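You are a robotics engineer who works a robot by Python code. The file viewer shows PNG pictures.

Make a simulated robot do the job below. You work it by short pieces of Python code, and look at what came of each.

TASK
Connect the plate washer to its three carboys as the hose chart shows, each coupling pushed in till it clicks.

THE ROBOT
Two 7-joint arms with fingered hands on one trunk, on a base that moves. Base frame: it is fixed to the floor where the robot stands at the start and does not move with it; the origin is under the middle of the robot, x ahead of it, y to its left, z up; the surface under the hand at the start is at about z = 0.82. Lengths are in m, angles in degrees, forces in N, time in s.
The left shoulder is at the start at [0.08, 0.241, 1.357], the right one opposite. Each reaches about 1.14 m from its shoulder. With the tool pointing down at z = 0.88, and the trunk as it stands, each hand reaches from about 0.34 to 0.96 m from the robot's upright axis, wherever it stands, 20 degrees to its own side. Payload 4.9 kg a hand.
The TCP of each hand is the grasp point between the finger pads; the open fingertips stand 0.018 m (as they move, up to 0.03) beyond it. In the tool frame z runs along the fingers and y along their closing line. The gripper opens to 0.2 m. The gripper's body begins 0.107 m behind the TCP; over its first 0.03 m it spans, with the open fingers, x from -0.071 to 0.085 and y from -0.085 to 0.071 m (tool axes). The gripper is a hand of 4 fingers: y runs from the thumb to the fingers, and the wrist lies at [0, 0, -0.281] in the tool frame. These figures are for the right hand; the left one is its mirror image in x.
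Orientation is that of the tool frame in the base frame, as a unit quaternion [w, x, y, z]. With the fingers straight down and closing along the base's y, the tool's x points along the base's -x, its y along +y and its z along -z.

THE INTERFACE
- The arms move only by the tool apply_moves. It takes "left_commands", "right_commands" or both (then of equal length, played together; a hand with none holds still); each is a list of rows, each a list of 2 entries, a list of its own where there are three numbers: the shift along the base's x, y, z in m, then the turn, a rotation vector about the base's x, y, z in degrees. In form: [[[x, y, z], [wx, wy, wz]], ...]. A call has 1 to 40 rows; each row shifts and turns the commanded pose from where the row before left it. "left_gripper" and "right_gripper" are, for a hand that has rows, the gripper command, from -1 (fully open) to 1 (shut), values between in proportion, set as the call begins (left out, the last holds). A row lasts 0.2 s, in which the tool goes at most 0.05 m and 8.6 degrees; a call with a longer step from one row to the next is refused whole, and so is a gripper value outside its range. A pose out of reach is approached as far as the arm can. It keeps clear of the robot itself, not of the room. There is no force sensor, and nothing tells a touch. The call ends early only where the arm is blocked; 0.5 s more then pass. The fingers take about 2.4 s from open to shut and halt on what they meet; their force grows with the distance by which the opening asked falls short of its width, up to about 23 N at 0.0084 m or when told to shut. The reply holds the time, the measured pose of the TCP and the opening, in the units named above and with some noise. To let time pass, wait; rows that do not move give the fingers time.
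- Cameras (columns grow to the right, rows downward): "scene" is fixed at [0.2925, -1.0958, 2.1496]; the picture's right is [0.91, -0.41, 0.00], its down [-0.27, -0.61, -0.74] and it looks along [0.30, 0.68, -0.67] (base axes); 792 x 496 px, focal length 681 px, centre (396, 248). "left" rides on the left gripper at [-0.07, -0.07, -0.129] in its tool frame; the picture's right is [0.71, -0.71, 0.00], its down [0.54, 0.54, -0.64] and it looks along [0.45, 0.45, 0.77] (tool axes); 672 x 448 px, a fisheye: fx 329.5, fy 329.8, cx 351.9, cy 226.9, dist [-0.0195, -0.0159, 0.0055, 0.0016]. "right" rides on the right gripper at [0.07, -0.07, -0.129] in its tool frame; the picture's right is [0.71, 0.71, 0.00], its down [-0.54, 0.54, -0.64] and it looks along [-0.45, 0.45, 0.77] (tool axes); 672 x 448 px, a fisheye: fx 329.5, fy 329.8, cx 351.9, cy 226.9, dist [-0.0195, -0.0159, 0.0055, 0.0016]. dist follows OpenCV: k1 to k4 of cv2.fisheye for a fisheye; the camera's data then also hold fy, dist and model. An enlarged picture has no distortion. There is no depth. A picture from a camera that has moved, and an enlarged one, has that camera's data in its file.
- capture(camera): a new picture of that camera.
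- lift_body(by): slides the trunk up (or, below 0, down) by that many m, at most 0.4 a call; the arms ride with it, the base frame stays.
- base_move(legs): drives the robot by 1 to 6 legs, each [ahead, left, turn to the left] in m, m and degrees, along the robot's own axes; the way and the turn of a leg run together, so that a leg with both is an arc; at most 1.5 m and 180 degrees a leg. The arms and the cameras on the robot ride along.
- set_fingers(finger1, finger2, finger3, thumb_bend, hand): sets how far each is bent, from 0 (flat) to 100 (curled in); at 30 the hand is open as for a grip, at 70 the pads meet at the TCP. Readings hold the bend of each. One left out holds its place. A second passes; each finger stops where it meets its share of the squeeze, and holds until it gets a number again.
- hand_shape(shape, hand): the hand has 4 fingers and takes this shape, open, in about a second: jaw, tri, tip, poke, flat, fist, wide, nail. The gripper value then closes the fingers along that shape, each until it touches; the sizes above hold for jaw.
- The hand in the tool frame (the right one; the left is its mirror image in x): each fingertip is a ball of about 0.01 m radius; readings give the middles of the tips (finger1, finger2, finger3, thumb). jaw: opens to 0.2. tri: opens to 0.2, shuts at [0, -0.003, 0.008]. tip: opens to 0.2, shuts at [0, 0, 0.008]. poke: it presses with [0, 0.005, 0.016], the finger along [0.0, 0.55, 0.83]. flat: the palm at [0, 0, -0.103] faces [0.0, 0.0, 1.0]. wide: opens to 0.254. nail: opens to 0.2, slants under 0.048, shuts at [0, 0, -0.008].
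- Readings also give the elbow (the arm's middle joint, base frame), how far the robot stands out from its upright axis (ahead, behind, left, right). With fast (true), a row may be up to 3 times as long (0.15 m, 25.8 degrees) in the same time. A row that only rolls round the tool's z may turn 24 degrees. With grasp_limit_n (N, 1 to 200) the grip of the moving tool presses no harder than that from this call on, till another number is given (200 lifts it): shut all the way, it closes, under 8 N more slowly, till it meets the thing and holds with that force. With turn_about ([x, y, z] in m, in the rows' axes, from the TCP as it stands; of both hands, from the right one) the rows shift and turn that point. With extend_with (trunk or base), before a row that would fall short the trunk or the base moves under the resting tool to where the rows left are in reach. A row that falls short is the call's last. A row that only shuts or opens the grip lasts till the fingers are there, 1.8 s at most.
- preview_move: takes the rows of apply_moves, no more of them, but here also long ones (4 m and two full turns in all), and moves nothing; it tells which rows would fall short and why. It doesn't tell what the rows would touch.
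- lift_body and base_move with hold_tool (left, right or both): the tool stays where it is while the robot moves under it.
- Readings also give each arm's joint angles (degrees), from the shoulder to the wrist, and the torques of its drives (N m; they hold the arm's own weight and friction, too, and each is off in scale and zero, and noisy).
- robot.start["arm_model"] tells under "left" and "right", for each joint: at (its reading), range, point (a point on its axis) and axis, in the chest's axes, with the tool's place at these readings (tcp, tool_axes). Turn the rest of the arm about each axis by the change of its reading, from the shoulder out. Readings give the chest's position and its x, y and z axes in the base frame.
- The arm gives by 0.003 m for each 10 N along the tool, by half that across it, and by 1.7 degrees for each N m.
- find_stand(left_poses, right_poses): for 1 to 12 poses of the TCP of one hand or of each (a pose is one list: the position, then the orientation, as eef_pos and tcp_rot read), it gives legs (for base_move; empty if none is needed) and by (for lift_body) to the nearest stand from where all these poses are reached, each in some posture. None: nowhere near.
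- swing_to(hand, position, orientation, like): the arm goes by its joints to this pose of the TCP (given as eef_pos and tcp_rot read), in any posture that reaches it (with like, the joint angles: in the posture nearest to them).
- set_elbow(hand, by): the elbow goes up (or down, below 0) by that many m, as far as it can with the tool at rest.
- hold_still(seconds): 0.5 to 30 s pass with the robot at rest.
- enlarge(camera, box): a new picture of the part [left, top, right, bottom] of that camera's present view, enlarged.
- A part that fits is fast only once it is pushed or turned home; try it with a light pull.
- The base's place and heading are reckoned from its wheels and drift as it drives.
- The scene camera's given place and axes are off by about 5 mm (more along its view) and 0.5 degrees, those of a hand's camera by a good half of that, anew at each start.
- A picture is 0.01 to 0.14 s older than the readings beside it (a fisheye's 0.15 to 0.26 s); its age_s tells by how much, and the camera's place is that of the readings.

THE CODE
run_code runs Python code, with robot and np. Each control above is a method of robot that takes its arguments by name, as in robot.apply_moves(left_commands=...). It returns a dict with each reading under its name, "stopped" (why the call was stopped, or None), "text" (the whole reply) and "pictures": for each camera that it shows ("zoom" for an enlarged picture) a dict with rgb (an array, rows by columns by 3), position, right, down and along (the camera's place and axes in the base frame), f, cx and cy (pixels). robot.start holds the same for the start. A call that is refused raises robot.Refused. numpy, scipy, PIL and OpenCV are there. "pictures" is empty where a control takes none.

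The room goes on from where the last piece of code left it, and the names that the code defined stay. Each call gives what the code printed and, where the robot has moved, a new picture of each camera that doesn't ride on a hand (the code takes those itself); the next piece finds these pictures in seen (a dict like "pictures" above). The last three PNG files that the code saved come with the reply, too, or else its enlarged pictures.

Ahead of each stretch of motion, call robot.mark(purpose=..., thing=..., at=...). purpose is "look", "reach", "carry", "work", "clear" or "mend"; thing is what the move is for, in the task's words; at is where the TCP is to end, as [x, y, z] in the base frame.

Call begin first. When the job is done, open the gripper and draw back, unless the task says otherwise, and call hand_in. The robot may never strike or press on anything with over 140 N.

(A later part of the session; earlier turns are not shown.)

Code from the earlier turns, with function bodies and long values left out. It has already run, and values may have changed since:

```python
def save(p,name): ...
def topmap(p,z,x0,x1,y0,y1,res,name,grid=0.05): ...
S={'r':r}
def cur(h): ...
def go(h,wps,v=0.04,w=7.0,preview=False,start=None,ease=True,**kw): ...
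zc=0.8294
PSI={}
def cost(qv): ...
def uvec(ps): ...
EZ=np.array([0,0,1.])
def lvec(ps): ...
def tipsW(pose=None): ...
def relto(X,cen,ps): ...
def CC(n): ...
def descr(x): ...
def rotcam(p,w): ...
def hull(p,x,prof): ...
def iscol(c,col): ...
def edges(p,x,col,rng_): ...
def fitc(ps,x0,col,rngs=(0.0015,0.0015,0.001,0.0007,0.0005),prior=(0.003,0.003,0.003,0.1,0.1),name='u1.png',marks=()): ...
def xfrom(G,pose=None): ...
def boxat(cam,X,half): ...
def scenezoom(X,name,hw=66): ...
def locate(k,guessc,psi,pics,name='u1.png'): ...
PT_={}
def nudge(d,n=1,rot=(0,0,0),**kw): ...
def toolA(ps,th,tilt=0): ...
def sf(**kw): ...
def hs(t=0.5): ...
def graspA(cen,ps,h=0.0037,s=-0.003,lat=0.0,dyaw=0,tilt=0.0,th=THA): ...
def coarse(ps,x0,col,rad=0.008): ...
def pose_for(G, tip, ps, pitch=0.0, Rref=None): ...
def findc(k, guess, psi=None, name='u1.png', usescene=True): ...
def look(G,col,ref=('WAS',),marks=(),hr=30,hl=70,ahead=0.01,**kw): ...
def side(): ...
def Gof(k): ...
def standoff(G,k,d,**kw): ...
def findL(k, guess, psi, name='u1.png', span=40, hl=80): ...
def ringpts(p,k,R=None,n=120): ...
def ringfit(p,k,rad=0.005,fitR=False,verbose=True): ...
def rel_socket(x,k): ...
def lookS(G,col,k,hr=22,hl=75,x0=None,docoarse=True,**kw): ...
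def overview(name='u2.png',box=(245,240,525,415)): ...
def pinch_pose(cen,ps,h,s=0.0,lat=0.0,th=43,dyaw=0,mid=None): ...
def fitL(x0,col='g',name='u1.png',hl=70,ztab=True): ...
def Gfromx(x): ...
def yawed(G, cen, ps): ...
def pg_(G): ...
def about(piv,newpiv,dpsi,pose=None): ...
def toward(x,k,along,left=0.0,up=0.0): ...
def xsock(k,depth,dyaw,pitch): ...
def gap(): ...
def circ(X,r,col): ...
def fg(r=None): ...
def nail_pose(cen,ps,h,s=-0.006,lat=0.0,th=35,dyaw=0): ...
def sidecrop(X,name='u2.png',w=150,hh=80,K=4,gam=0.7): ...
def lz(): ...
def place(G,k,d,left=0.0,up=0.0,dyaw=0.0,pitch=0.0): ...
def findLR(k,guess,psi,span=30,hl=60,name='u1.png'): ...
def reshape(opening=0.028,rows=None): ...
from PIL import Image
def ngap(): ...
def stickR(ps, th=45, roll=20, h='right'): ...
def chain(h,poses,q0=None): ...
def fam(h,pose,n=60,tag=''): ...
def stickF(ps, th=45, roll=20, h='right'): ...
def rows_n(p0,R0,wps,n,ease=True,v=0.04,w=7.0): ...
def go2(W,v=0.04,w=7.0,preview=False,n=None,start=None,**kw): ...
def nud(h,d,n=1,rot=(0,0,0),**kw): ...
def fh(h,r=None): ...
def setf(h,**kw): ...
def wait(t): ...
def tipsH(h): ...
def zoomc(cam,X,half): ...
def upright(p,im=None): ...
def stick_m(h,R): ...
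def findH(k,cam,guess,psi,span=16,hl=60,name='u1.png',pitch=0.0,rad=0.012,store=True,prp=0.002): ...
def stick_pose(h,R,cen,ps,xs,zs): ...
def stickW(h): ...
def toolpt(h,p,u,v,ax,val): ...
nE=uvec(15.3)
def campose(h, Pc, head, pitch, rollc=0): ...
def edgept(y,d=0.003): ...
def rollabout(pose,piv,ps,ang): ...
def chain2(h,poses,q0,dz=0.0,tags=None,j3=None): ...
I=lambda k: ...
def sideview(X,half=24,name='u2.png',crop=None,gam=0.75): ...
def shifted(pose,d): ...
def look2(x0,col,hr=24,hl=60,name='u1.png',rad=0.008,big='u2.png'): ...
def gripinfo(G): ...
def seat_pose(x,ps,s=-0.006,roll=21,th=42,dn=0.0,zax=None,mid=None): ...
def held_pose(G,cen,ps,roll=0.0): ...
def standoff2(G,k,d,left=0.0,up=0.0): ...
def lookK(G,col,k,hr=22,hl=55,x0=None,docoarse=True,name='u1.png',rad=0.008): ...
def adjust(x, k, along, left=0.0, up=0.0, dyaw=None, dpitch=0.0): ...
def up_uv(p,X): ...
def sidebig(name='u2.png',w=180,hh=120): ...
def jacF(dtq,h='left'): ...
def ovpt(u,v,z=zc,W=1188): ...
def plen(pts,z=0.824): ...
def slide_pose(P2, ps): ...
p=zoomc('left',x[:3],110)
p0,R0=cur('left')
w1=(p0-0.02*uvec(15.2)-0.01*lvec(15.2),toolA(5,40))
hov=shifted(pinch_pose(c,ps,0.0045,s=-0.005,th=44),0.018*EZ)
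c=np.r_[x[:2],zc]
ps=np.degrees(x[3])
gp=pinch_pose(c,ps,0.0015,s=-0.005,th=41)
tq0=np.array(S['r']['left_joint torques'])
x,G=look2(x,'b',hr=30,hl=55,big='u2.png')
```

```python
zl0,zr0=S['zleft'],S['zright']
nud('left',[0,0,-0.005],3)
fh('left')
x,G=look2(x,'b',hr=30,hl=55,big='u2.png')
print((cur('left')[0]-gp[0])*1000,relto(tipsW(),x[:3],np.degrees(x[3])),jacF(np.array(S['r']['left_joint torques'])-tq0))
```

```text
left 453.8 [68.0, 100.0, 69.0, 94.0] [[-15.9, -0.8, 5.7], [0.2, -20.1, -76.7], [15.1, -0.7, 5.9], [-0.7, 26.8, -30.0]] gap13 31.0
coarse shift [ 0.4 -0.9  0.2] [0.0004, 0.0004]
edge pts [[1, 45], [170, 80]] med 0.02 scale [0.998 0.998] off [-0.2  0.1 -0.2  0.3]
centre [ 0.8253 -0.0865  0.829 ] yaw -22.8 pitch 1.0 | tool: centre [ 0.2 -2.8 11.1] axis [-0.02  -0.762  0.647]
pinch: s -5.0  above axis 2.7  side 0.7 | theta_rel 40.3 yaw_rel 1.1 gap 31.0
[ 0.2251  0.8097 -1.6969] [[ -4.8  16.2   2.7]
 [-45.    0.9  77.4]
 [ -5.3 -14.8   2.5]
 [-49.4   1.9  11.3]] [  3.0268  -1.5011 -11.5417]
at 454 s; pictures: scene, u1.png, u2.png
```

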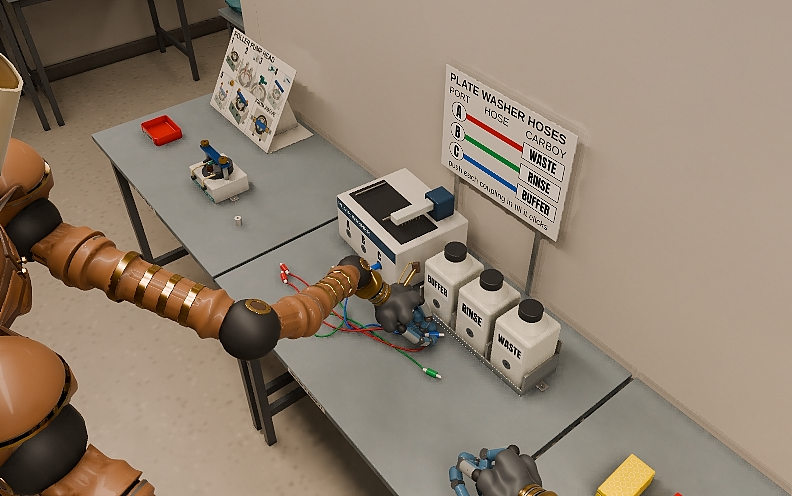

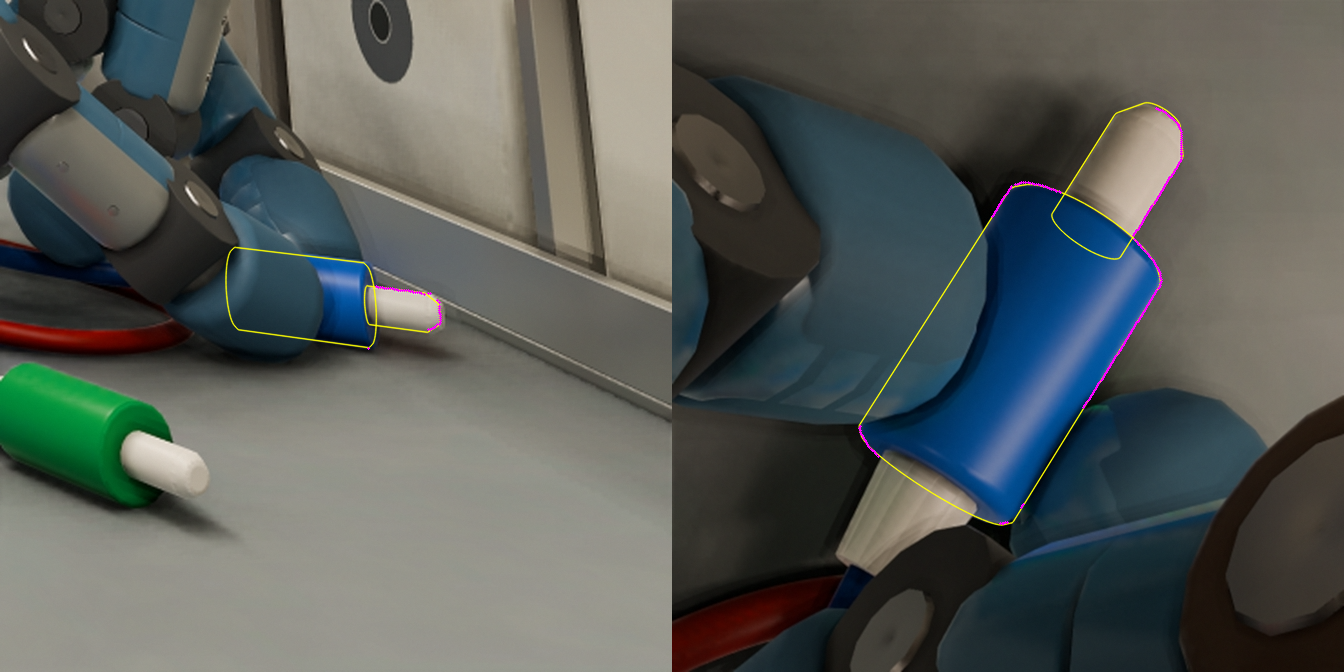

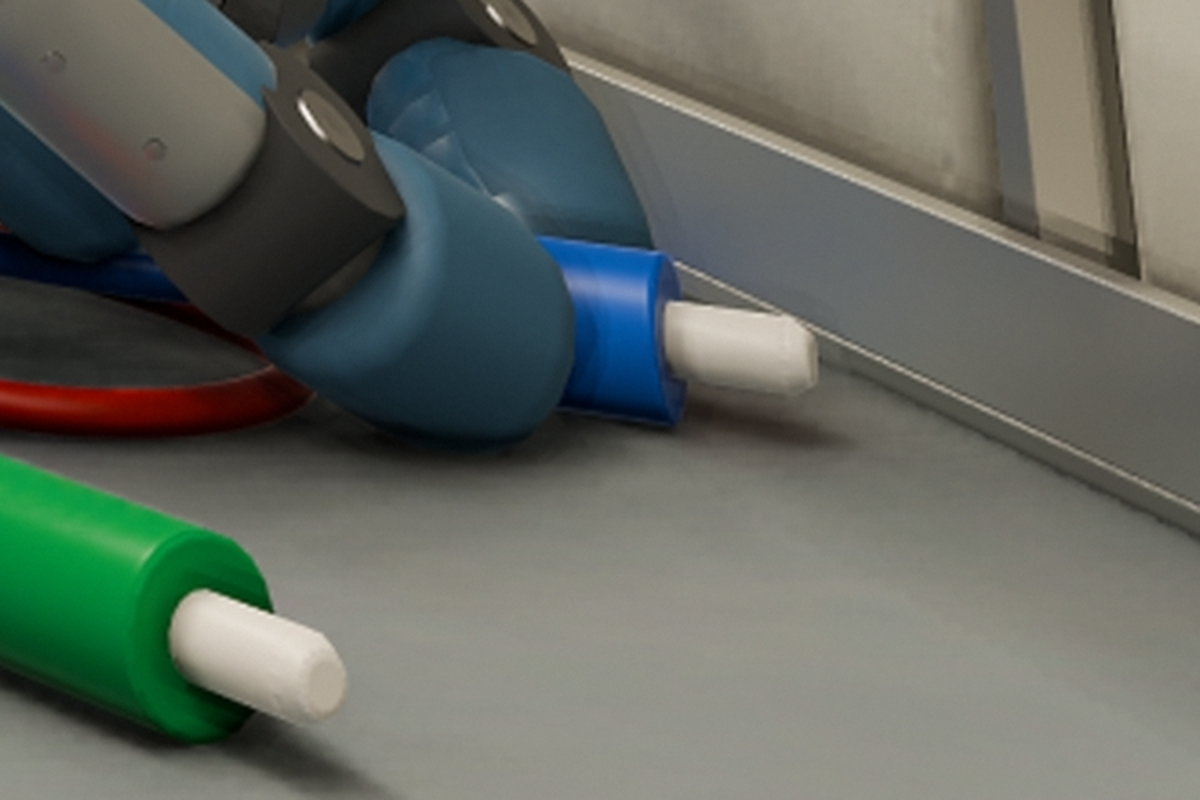

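```python
nud('left',[0,0,0.003],2,grasp_limit_n=200)
setf('left',finger1=90,finger3=90)
robot.mark(purpose='mend',thing='dropped blue coupling',at=(cur('left')[0]+0.01*EZ).tolist())
nud('left',[-0.002,0.001,0.012],4)
fh('left')
x0=x.copy(); x0[2]+=0.007
x,G=look2(x0,'b',hr=30,hl=55,big='u2.png',rad=0.009)
```

```text
left 455.9 [69.0, 100.0, 70.0, 94.0] [[-14.3, -1.1, 4.6], [0.0, -22.3, -73.9], [14.3, -1.2, 5.7], [-0.1, 25.8, -27.7]] gap13 28.6
left 457.4 [69.0, 100.0, 70.0, 92.0] [[-14.8, -0.5, 5.7], [-0.7, -22.5, -74.7], [13.6, -0.7, 6.1], [-0.1, 25.8, -27.7]] gap13 28.4
coarse shift [-1.4  0.6  3. ] [0.0008, 0.0008]
edge pts [[31, 45], [174, 79]] med 0.03 scale [0.994 0.988] off [ 0.2 -0.   0.1 -0.3]
centre [ 0.8237 -0.0845  0.8384] yaw -22.4 pitch 1.0 | tool: centre [-0.3 -1.5 12. ] axis [-0.028 -0.765  0.643]
pinch: s -4.6  above axis 4.0  side 0.4 | theta_rel 40.1 yaw_rel 1.6 gap 28.4
at 458 s; pictures: scene, u1.png, u2.png
```

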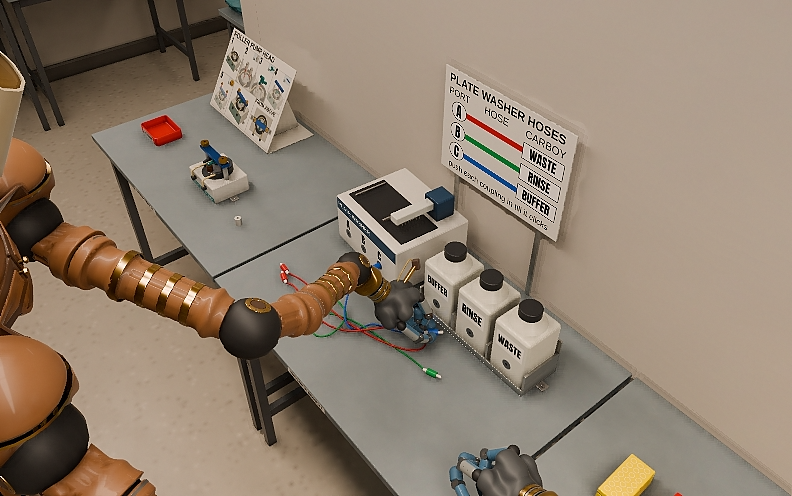

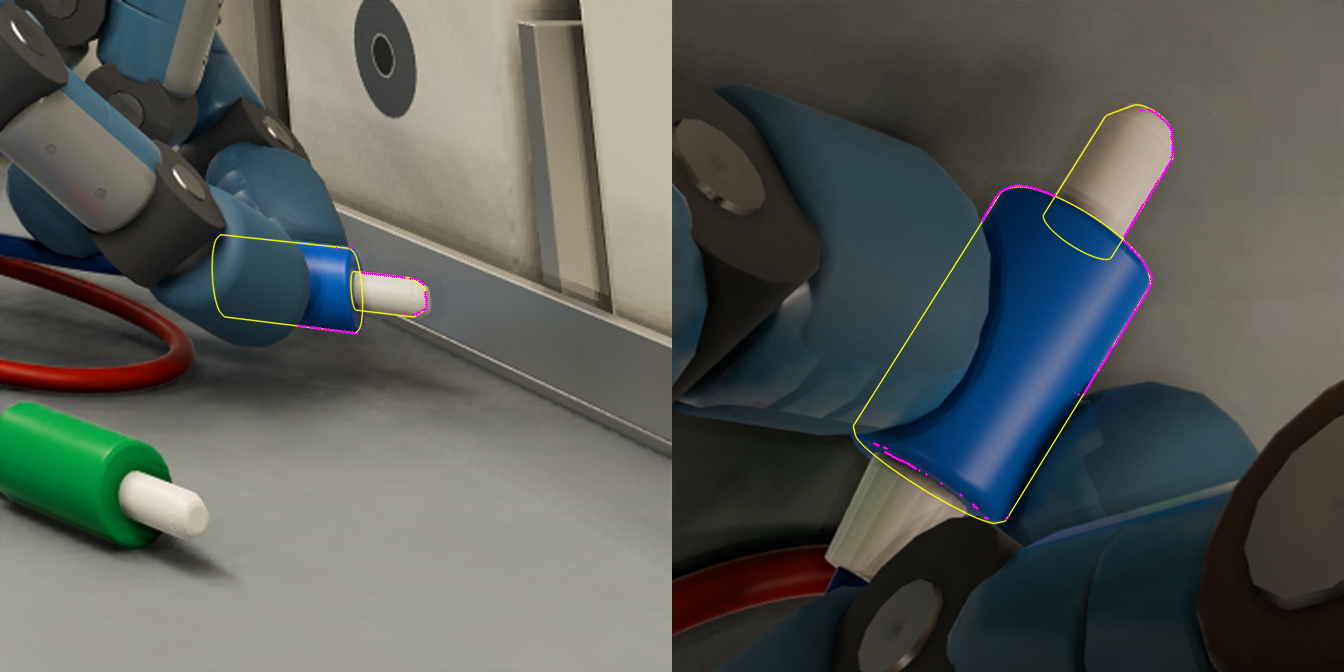

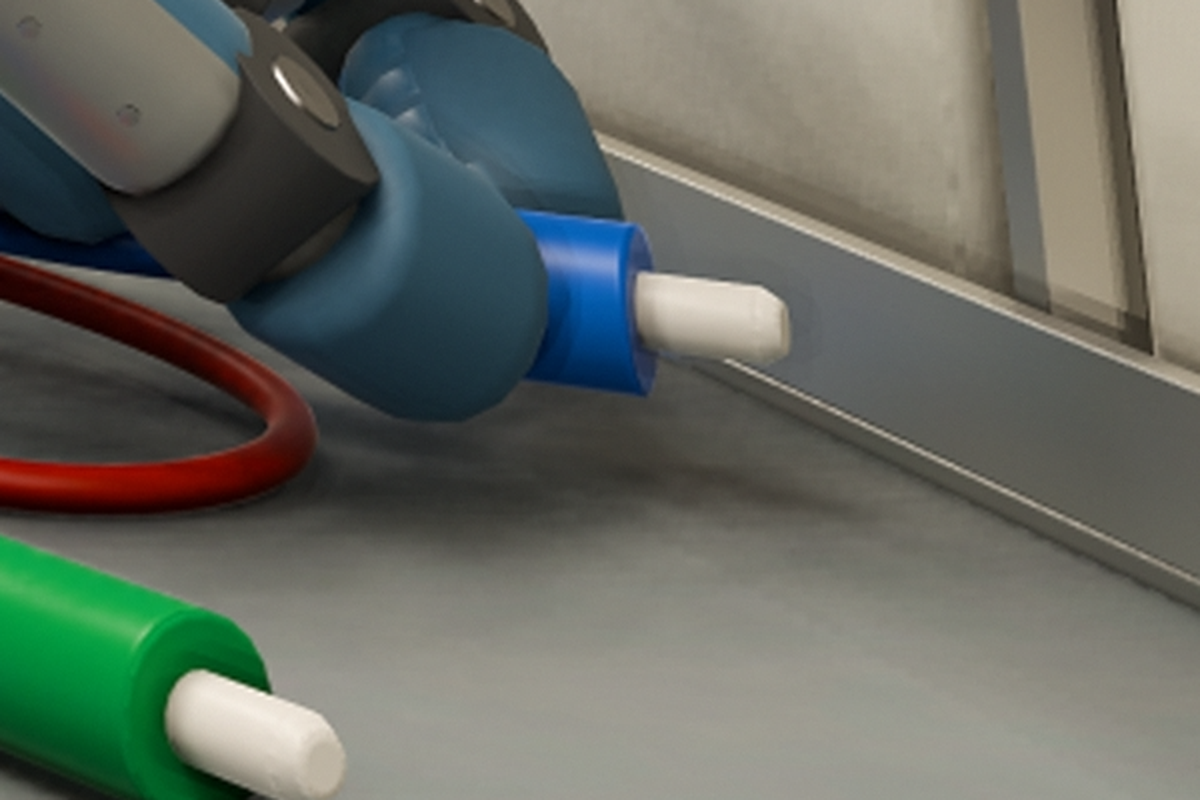

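```python
so=standoff2(G,'BUF',-0.009,0.002,-0.0005)
wa=held_pose(G,[0.819,-0.062,0.868],-2)
robot.mark(purpose='carry',thing='blue coupling to BUFFER',at=so[0].tolist())
go('left',[wa,so],v=0.02,w=6)
fh('left')
x,G=lookK(G,'b','BUF',hl=50); sidebig()
```

```text
left 459.8 [69.0, 100.0, 70.0, 92.0] [[-14.8, -0.5, 5.7], [-0.7, -22.5, -74.7], [13.6, -0.7, 6.1], [-0.1, 25.8, -27.7]] gap13 28.4
ring BUF shift mm [1.7 0.2] scale% 0.5 score 0.98
ring BUF shift mm [-3.6 -1.6] scale% 0.0 score 0.88
coarse shift [ 1.2 -2.5  2.3] [0.0008, 0.0008]
edge pts [[14, 31], [143, 152]] med 0.02 scale [1.004 1.004] off [-0.1  0.1 -0.1  0.1]
centre [ 0.8255 -0.0443  0.8772] yaw 12.8 pitch 0.6 | tool: centre [ 2.9 -2.5 10.6] axis [ 0.008 -0.773  0.635]
pinch: s -4.5  above axis 2.5  side 3.5 | theta_rel 39.4 yaw_rel -0.5 gap 28.4
TIP vs BUF along -9.3 left -2.9 up 0.8 | dyaw -2.4 pitch 0.6
at 460 s; pictures: scene, u1.png, u2.png
```

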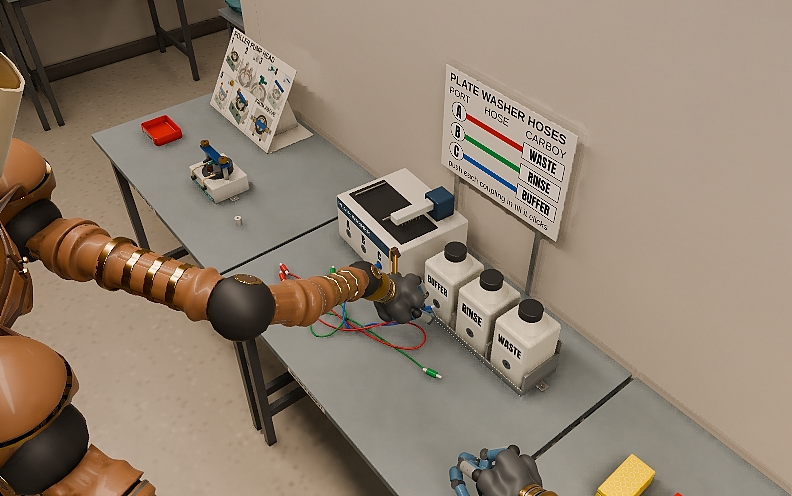

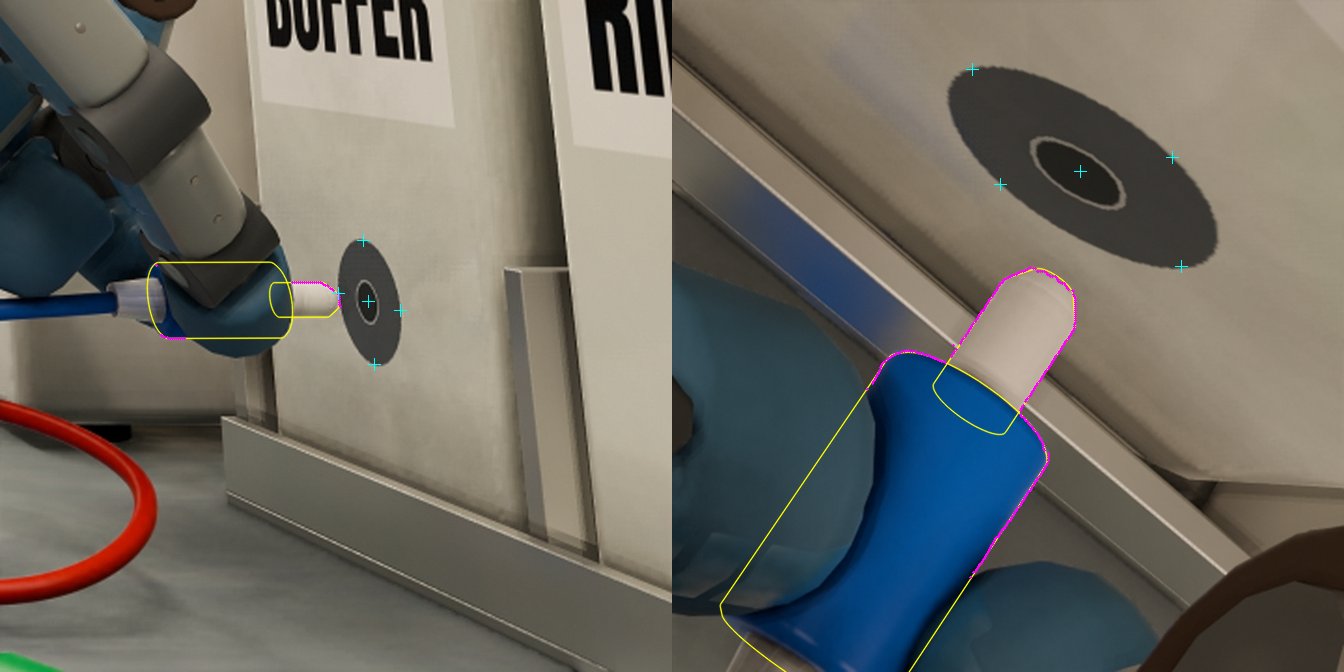

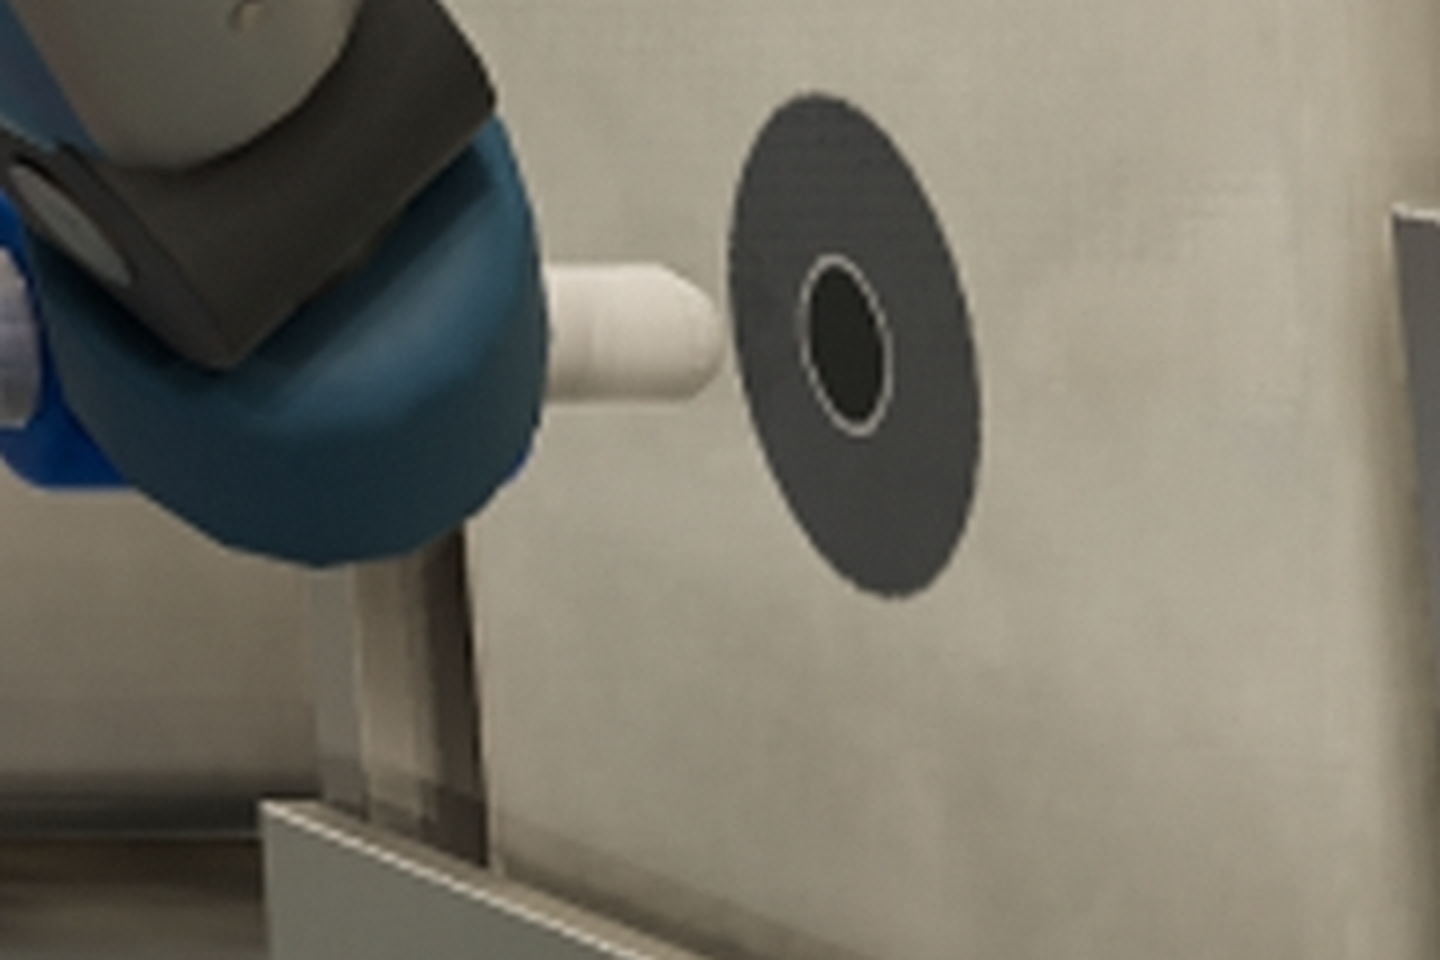

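```python
ps_,xn=adjust(x,'BUF',-0.0015)
go('left',[ps_],v=0.005,w=3)
x,G=lookK(G,'b','BUF',x0=xn,hl=50); sidebig()
tq0=np.array(S['r']['left_joint torques'])
```

```text
ring BUF shift mm [1.9 0.3] scale% 0.6 score 0.86
ring BUF shift mm [-1.9 -1.4] scale% 0.2 score 0.76
coarse shift [0.7 0.2 0.3] [0.0006, 0.0006]
edge pts [[23, 23], [187, 146]] med 0.06 scale [1.003 0.978] off [ 0.1  0.1  0.1 -0.1]
centre [ 0.8326 -0.0405  0.8763] yaw 13.2 pitch 3.2 | tool: centre [ 3.3 -0.8 11. ] axis [ 0.043 -0.801  0.597]
pinch: s -4.0  above axis 4.3  side 3.5 | theta_rel 36.7 yaw_rel -2.5 gap 28.9
TIP vs BUF along -1.4 left -0.9 up 1.2 | dyaw -2.0 pitch 3.2
at 462 s; pictures: scene, u1.png, u2.png
```

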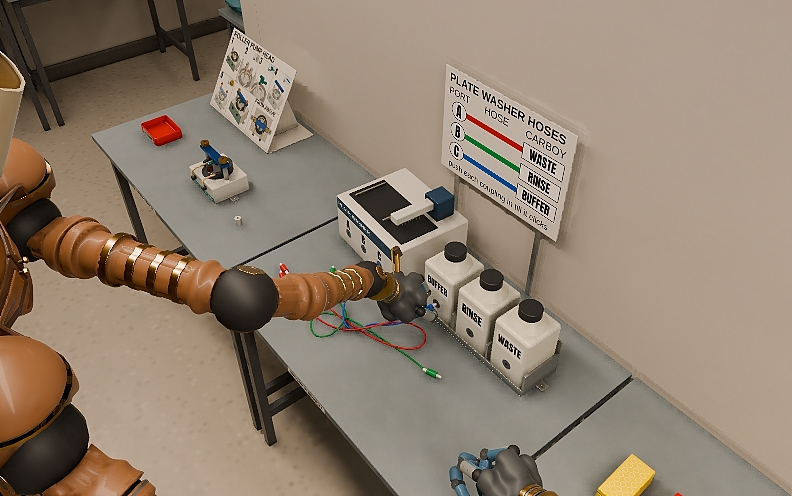

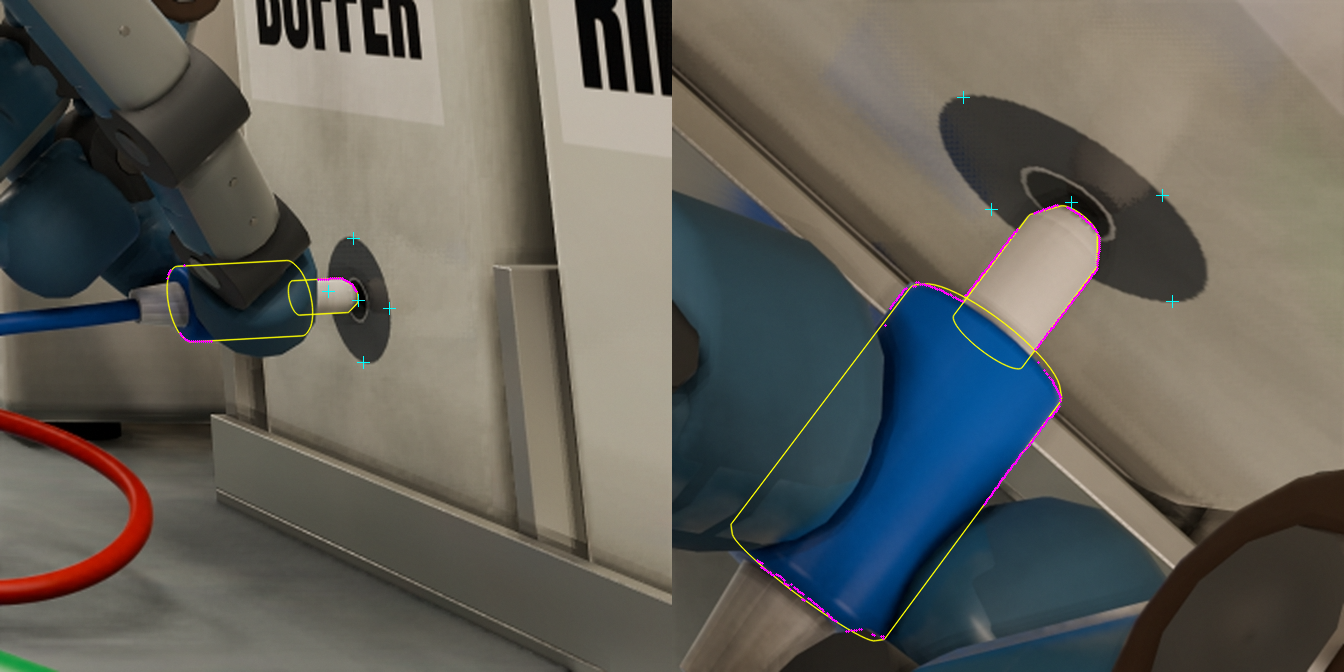

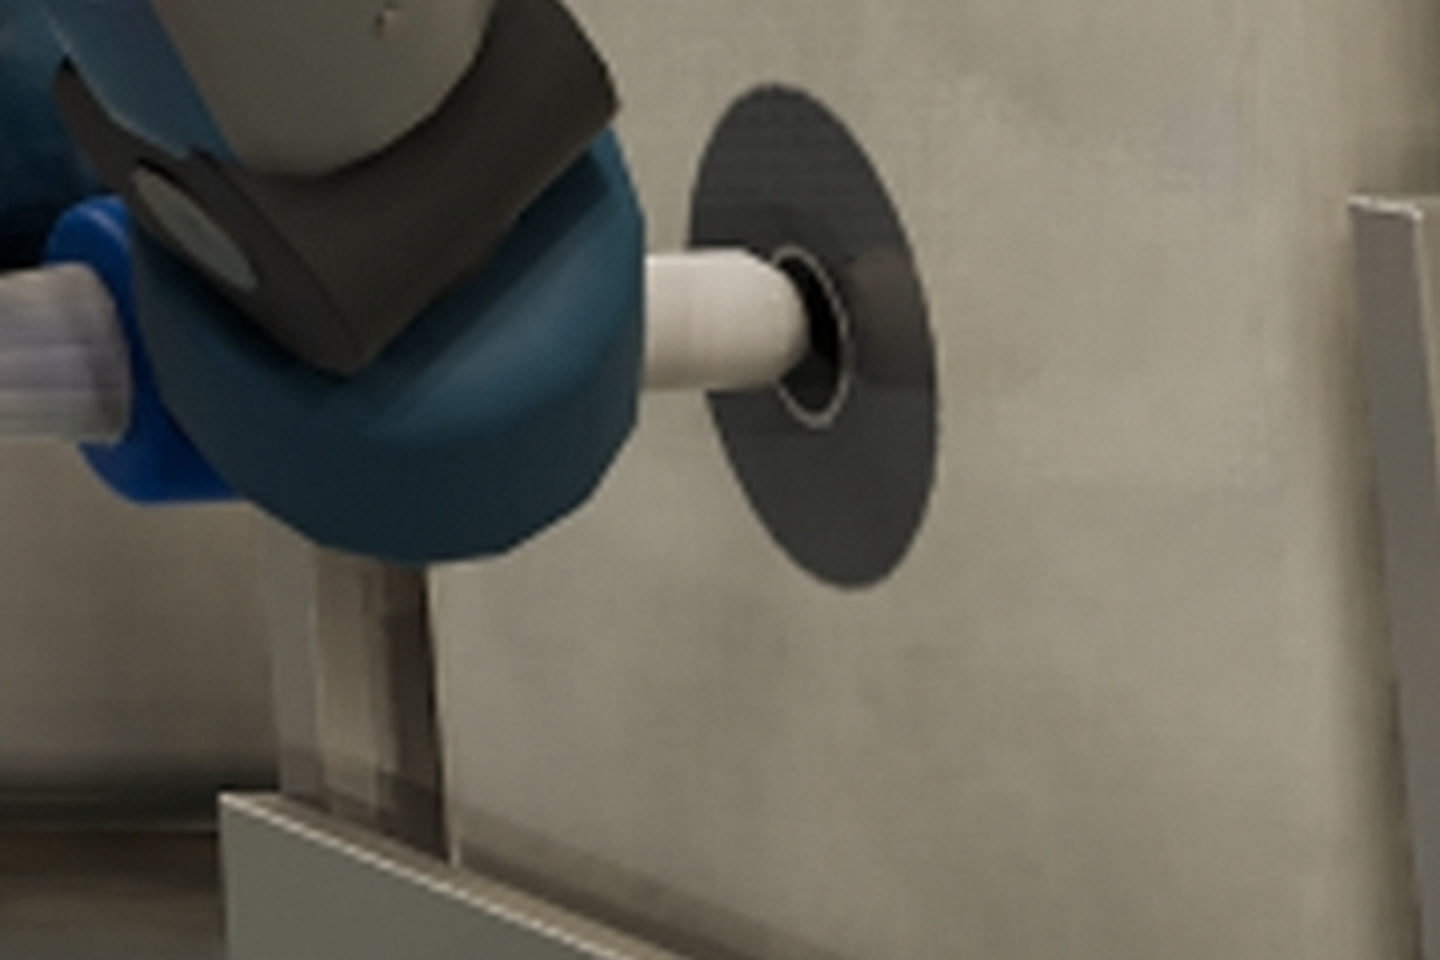

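```python
pa_,xa=adjust(x,'BUF',-0.0005,up=-0.0004,dyaw=0)
pb_,xn=adjust(x,'BUF',0.009,up=0.0004,left=0.0003,dyaw=0)
robot.mark(purpose='work',thing='blue coupling into BUFFER',at=pb_[0].tolist())
d1=pa_[0]-cur('left')[0]; d2=pb_[0]-pa_[0]
rows=[[d1.tolist(),[0,0,0]],[[0,0,0],[0,0,0]]]+[[(d2/3).tolist(),[0,0,0]]]*3
S['r']=robot.apply_moves(left_commands=rows)
fh('left'); print(jacF(np.array(S['r']['left_joint torques'])-tq0))
x,G=lookK(G,'b','BUF',x0=xsock('BUF',0.006,-1,3),hl=50,docoarse=False); sidebig()
```

```text
left 464.1 [72.0, 100.0, 73.0, 93.0] [[-8.8, 0.0, 1.9], [-0.5, -22.7, -73.4], [7.3, 0.2, 1.6], [-0.1, 25.8, -27.7]] gap13 16.1
[-0.5626  0.1447 -0.3765]
ring BUF shift mm [1.9 0.6] scale% -0.1 score 0.75
ring BUF shift mm [-2.5 -3. ] scale% 1.7 score 0.72
edge pts [[0, 1], [0, 0]] med 0.0 scale [1. 1.] off [-0. -0.  0.  0.]
centre [ 0.8397 -0.0382  0.8748] yaw 14.1 pitch 2.4 | tool: centre [ 3.2 -0.   9.7] axis [ 0.028 -0.793  0.609]
pinch: s -5.0  above axis 6.2  side 3.8 | theta_rel 37.5 yaw_rel -1.6 gap 16.1
TIP vs BUF along 6.0 left -0.1 up -0.8 | dyaw -1.1 pitch 2.4
at 464 s; pictures: scene, u1.png, u2.png
```

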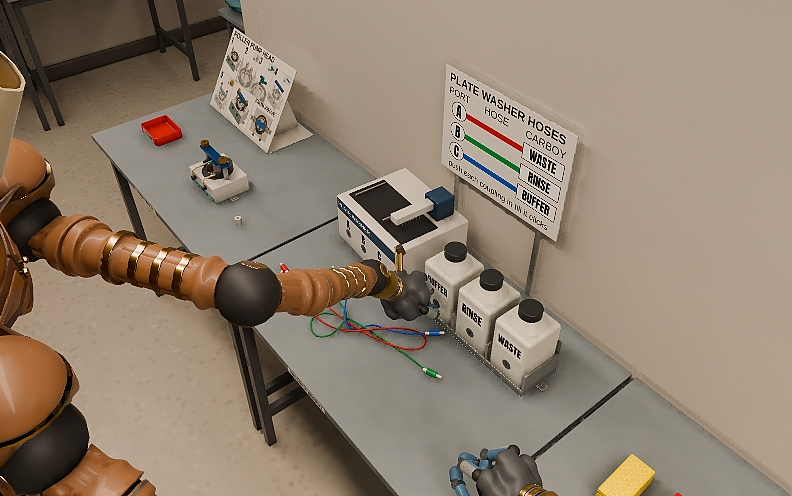

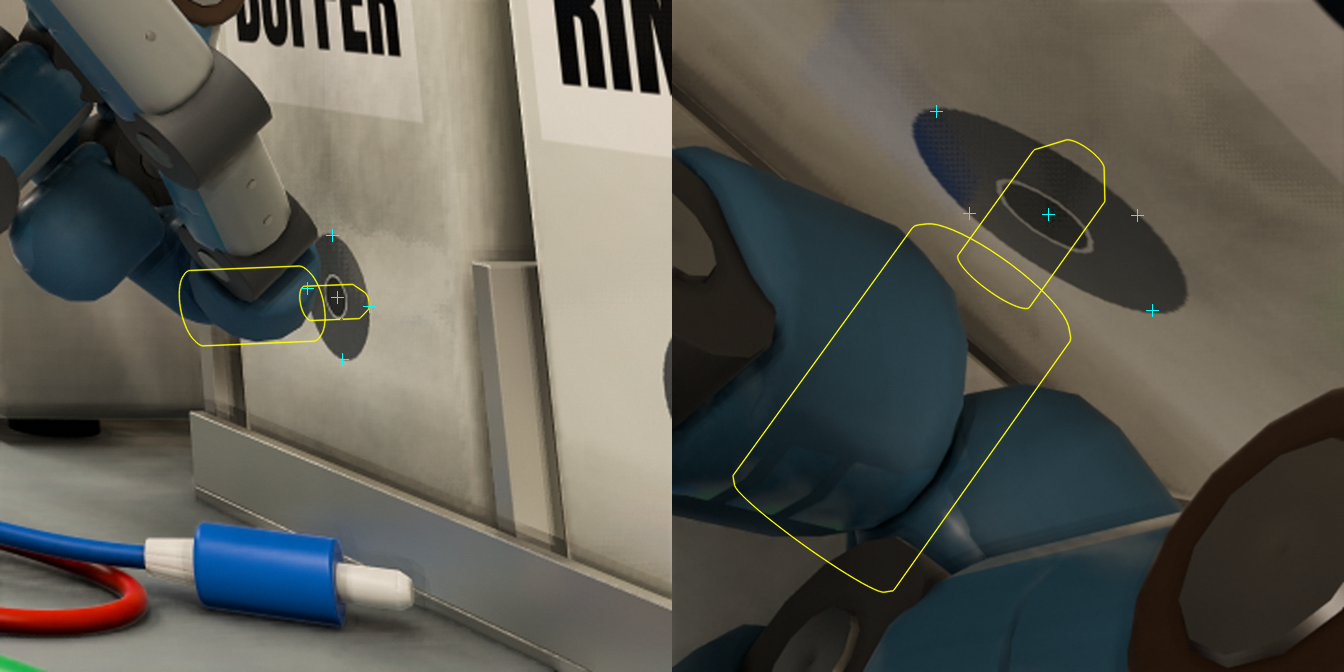

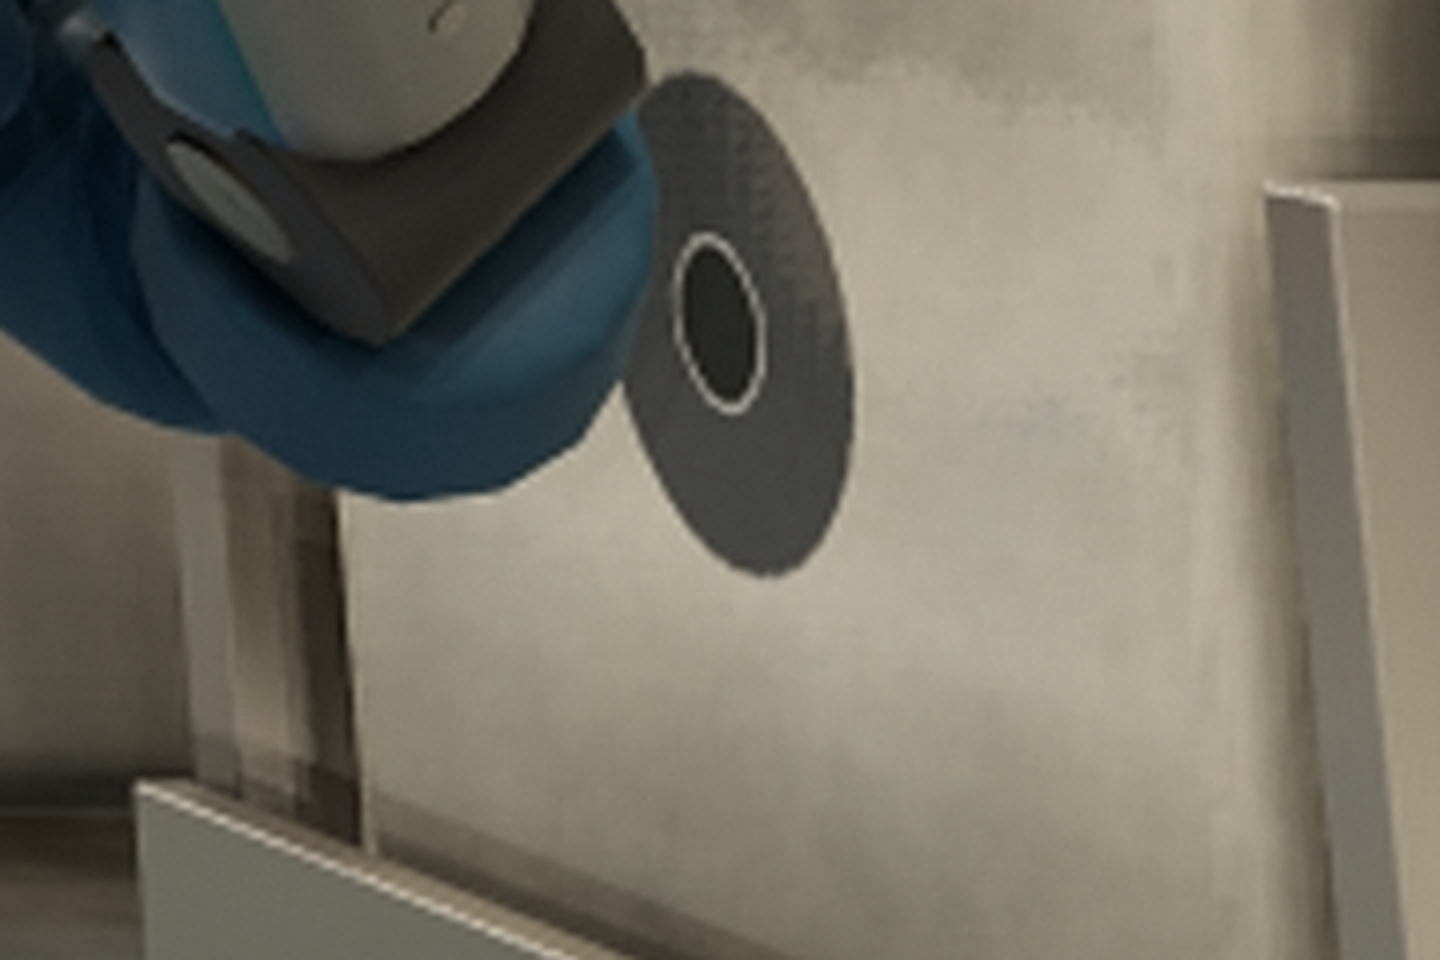

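```python
overview('u2.png',box=(340,290,470,390))
x=findH('b1','right',[0.825,-0.086],-25,span=24,hl=30,name='u1.png',rad=0.015)
topmap(CC('ov'),0.8237,0.66,0.87,-0.26,0.02,0.00025,'u1.png',grid=0.02)
pr=zoomc('right',np.array([0.76,-0.14,zc]),45); Image.fromarray(upright(pr)).resize((1008,1008),Image.LANCZOS).save('u3.png'); S['hr']=pr
```

```text
edge pts [[105, 43]] med 0.08 scale [0.999] off [-0.  0.]
b1 right [ 0.8297 -0.0785  0.829 ] [-21.   0.]
at 464 s; pictures: u2.png, u1.png, u3.png
```

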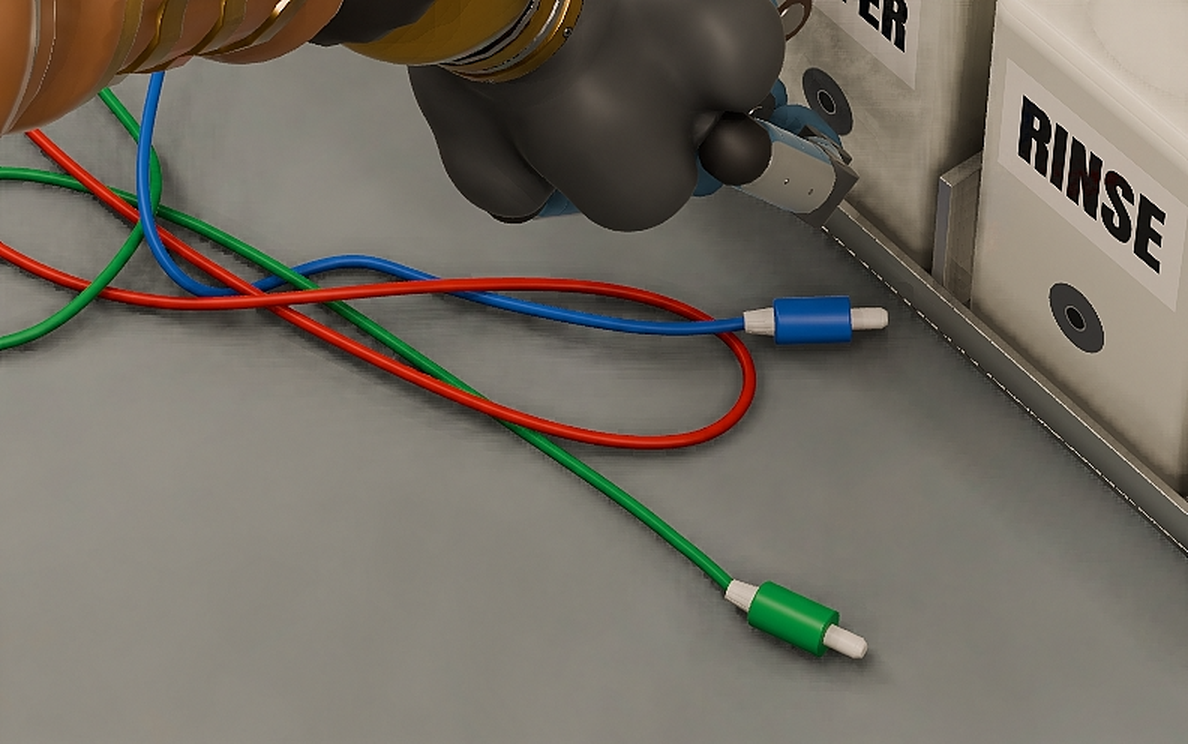

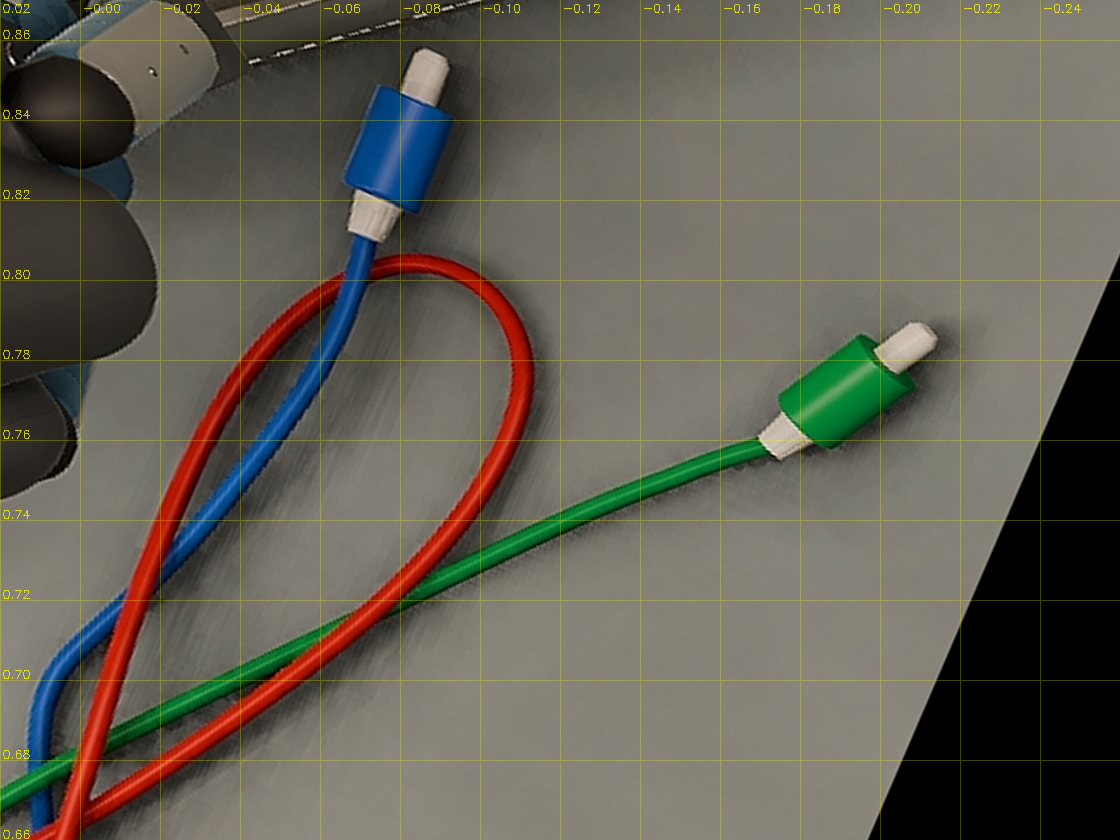

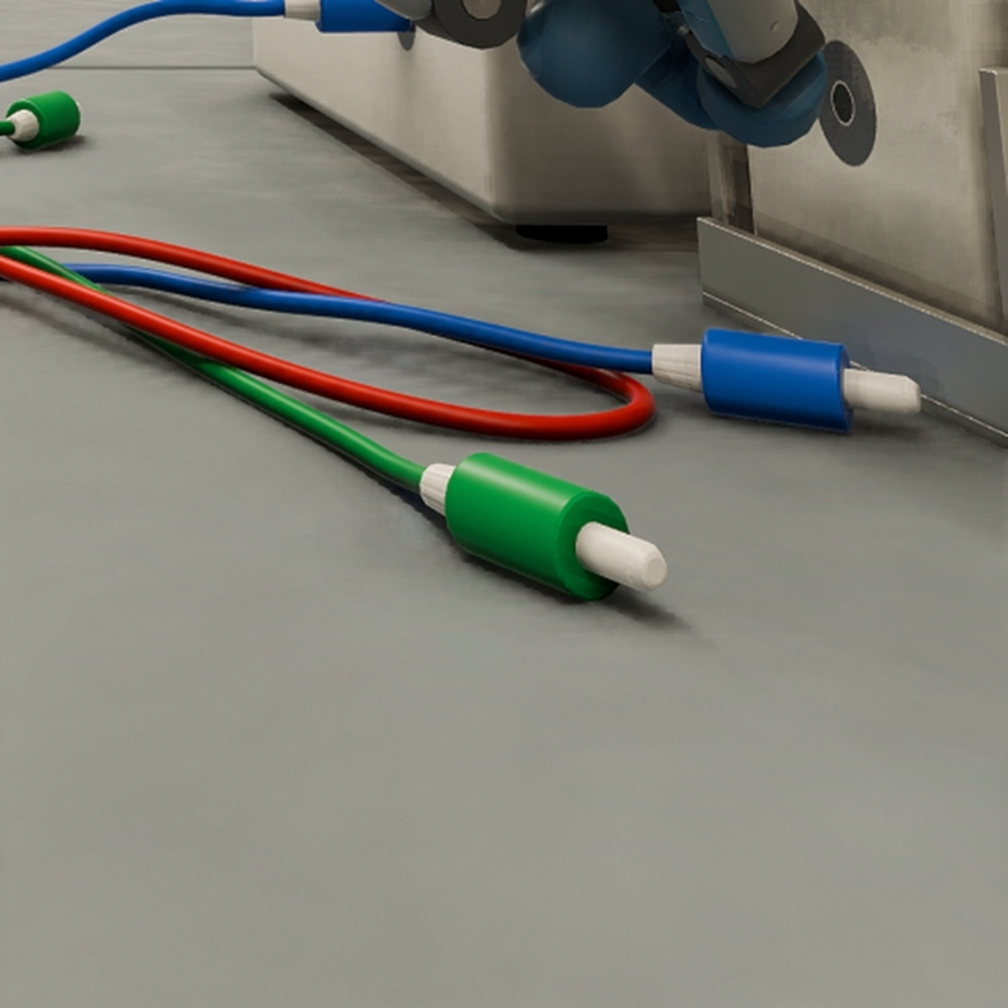

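```python
c=PT_['b1']; ps=PSI['b1']
robot.mark(purpose='mend',thing='dropped blue coupling',at=(c+0.015*EZ).tolist())
p0,R0=cur('left')
w1=(p0-0.02*uvec(15.2)-0.012*lvec(15.2)-0.005*EZ,toolA(3,40))
go('left',[w1],v=0.015,w=6,grasp_limit_n=12)
setf('left',finger1=66,finger3=66)
hov=shifted(pinch_pose(c,ps,0.0045,s=-0.005,th=41,dyaw=3),0.016*EZ)
go('left',[hov],v=0.015,w=6)
fh('left')
x,G=look2(np.r_[c,np.radians(ps),0],'b',hr=30,hl=55,big=None)
print(relto(tipsW(),x[:3],np.degrees(x[3])))
```

```text
left 466.9 [66.0, 100.0, 66.0, 93.0] [[-20.0, 0.1, 7.2], [-0.2, -22.1, -74.8], [19.6, 0.2, 7.2], [-0.1, 25.8, -27.7]] gap13 39.6
left 468.6 [66.0, 100.0, 66.0, 93.0] [[-20.0, 0.1, 7.2], [0.3, -20.8, -74.6], [19.6, 0.2, 7.2], [0.0, 25.6, -28.9]] gap13 39.6
coarse shift [ 0.5 -2.5  0.5] [0.001, 0.001]
edge pts [[46, 38], [217, 70]] med 0.03 scale [0.996 1.001] off [ 0.2 -0.1  0.1 -0.2]
centre [ 0.8293 -0.0806  0.8298] yaw -21.5 pitch -0.3 | tool: centre [ 2.4 10.1 25.9] axis [ 0.056 -0.75   0.659]
pinch: s -5.0  above axis 20.6  side 2.3 | theta_rel 41.3 yaw_rel -3.2 gap 39.6
[[ -6.   22.2  20.6]
 [-42.7   0.   96.1]
 [ -3.8 -17.4  20.6]
 [-47.7  -0.1  31.1]]
at 469 s; pictures: scene, u1.png
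```

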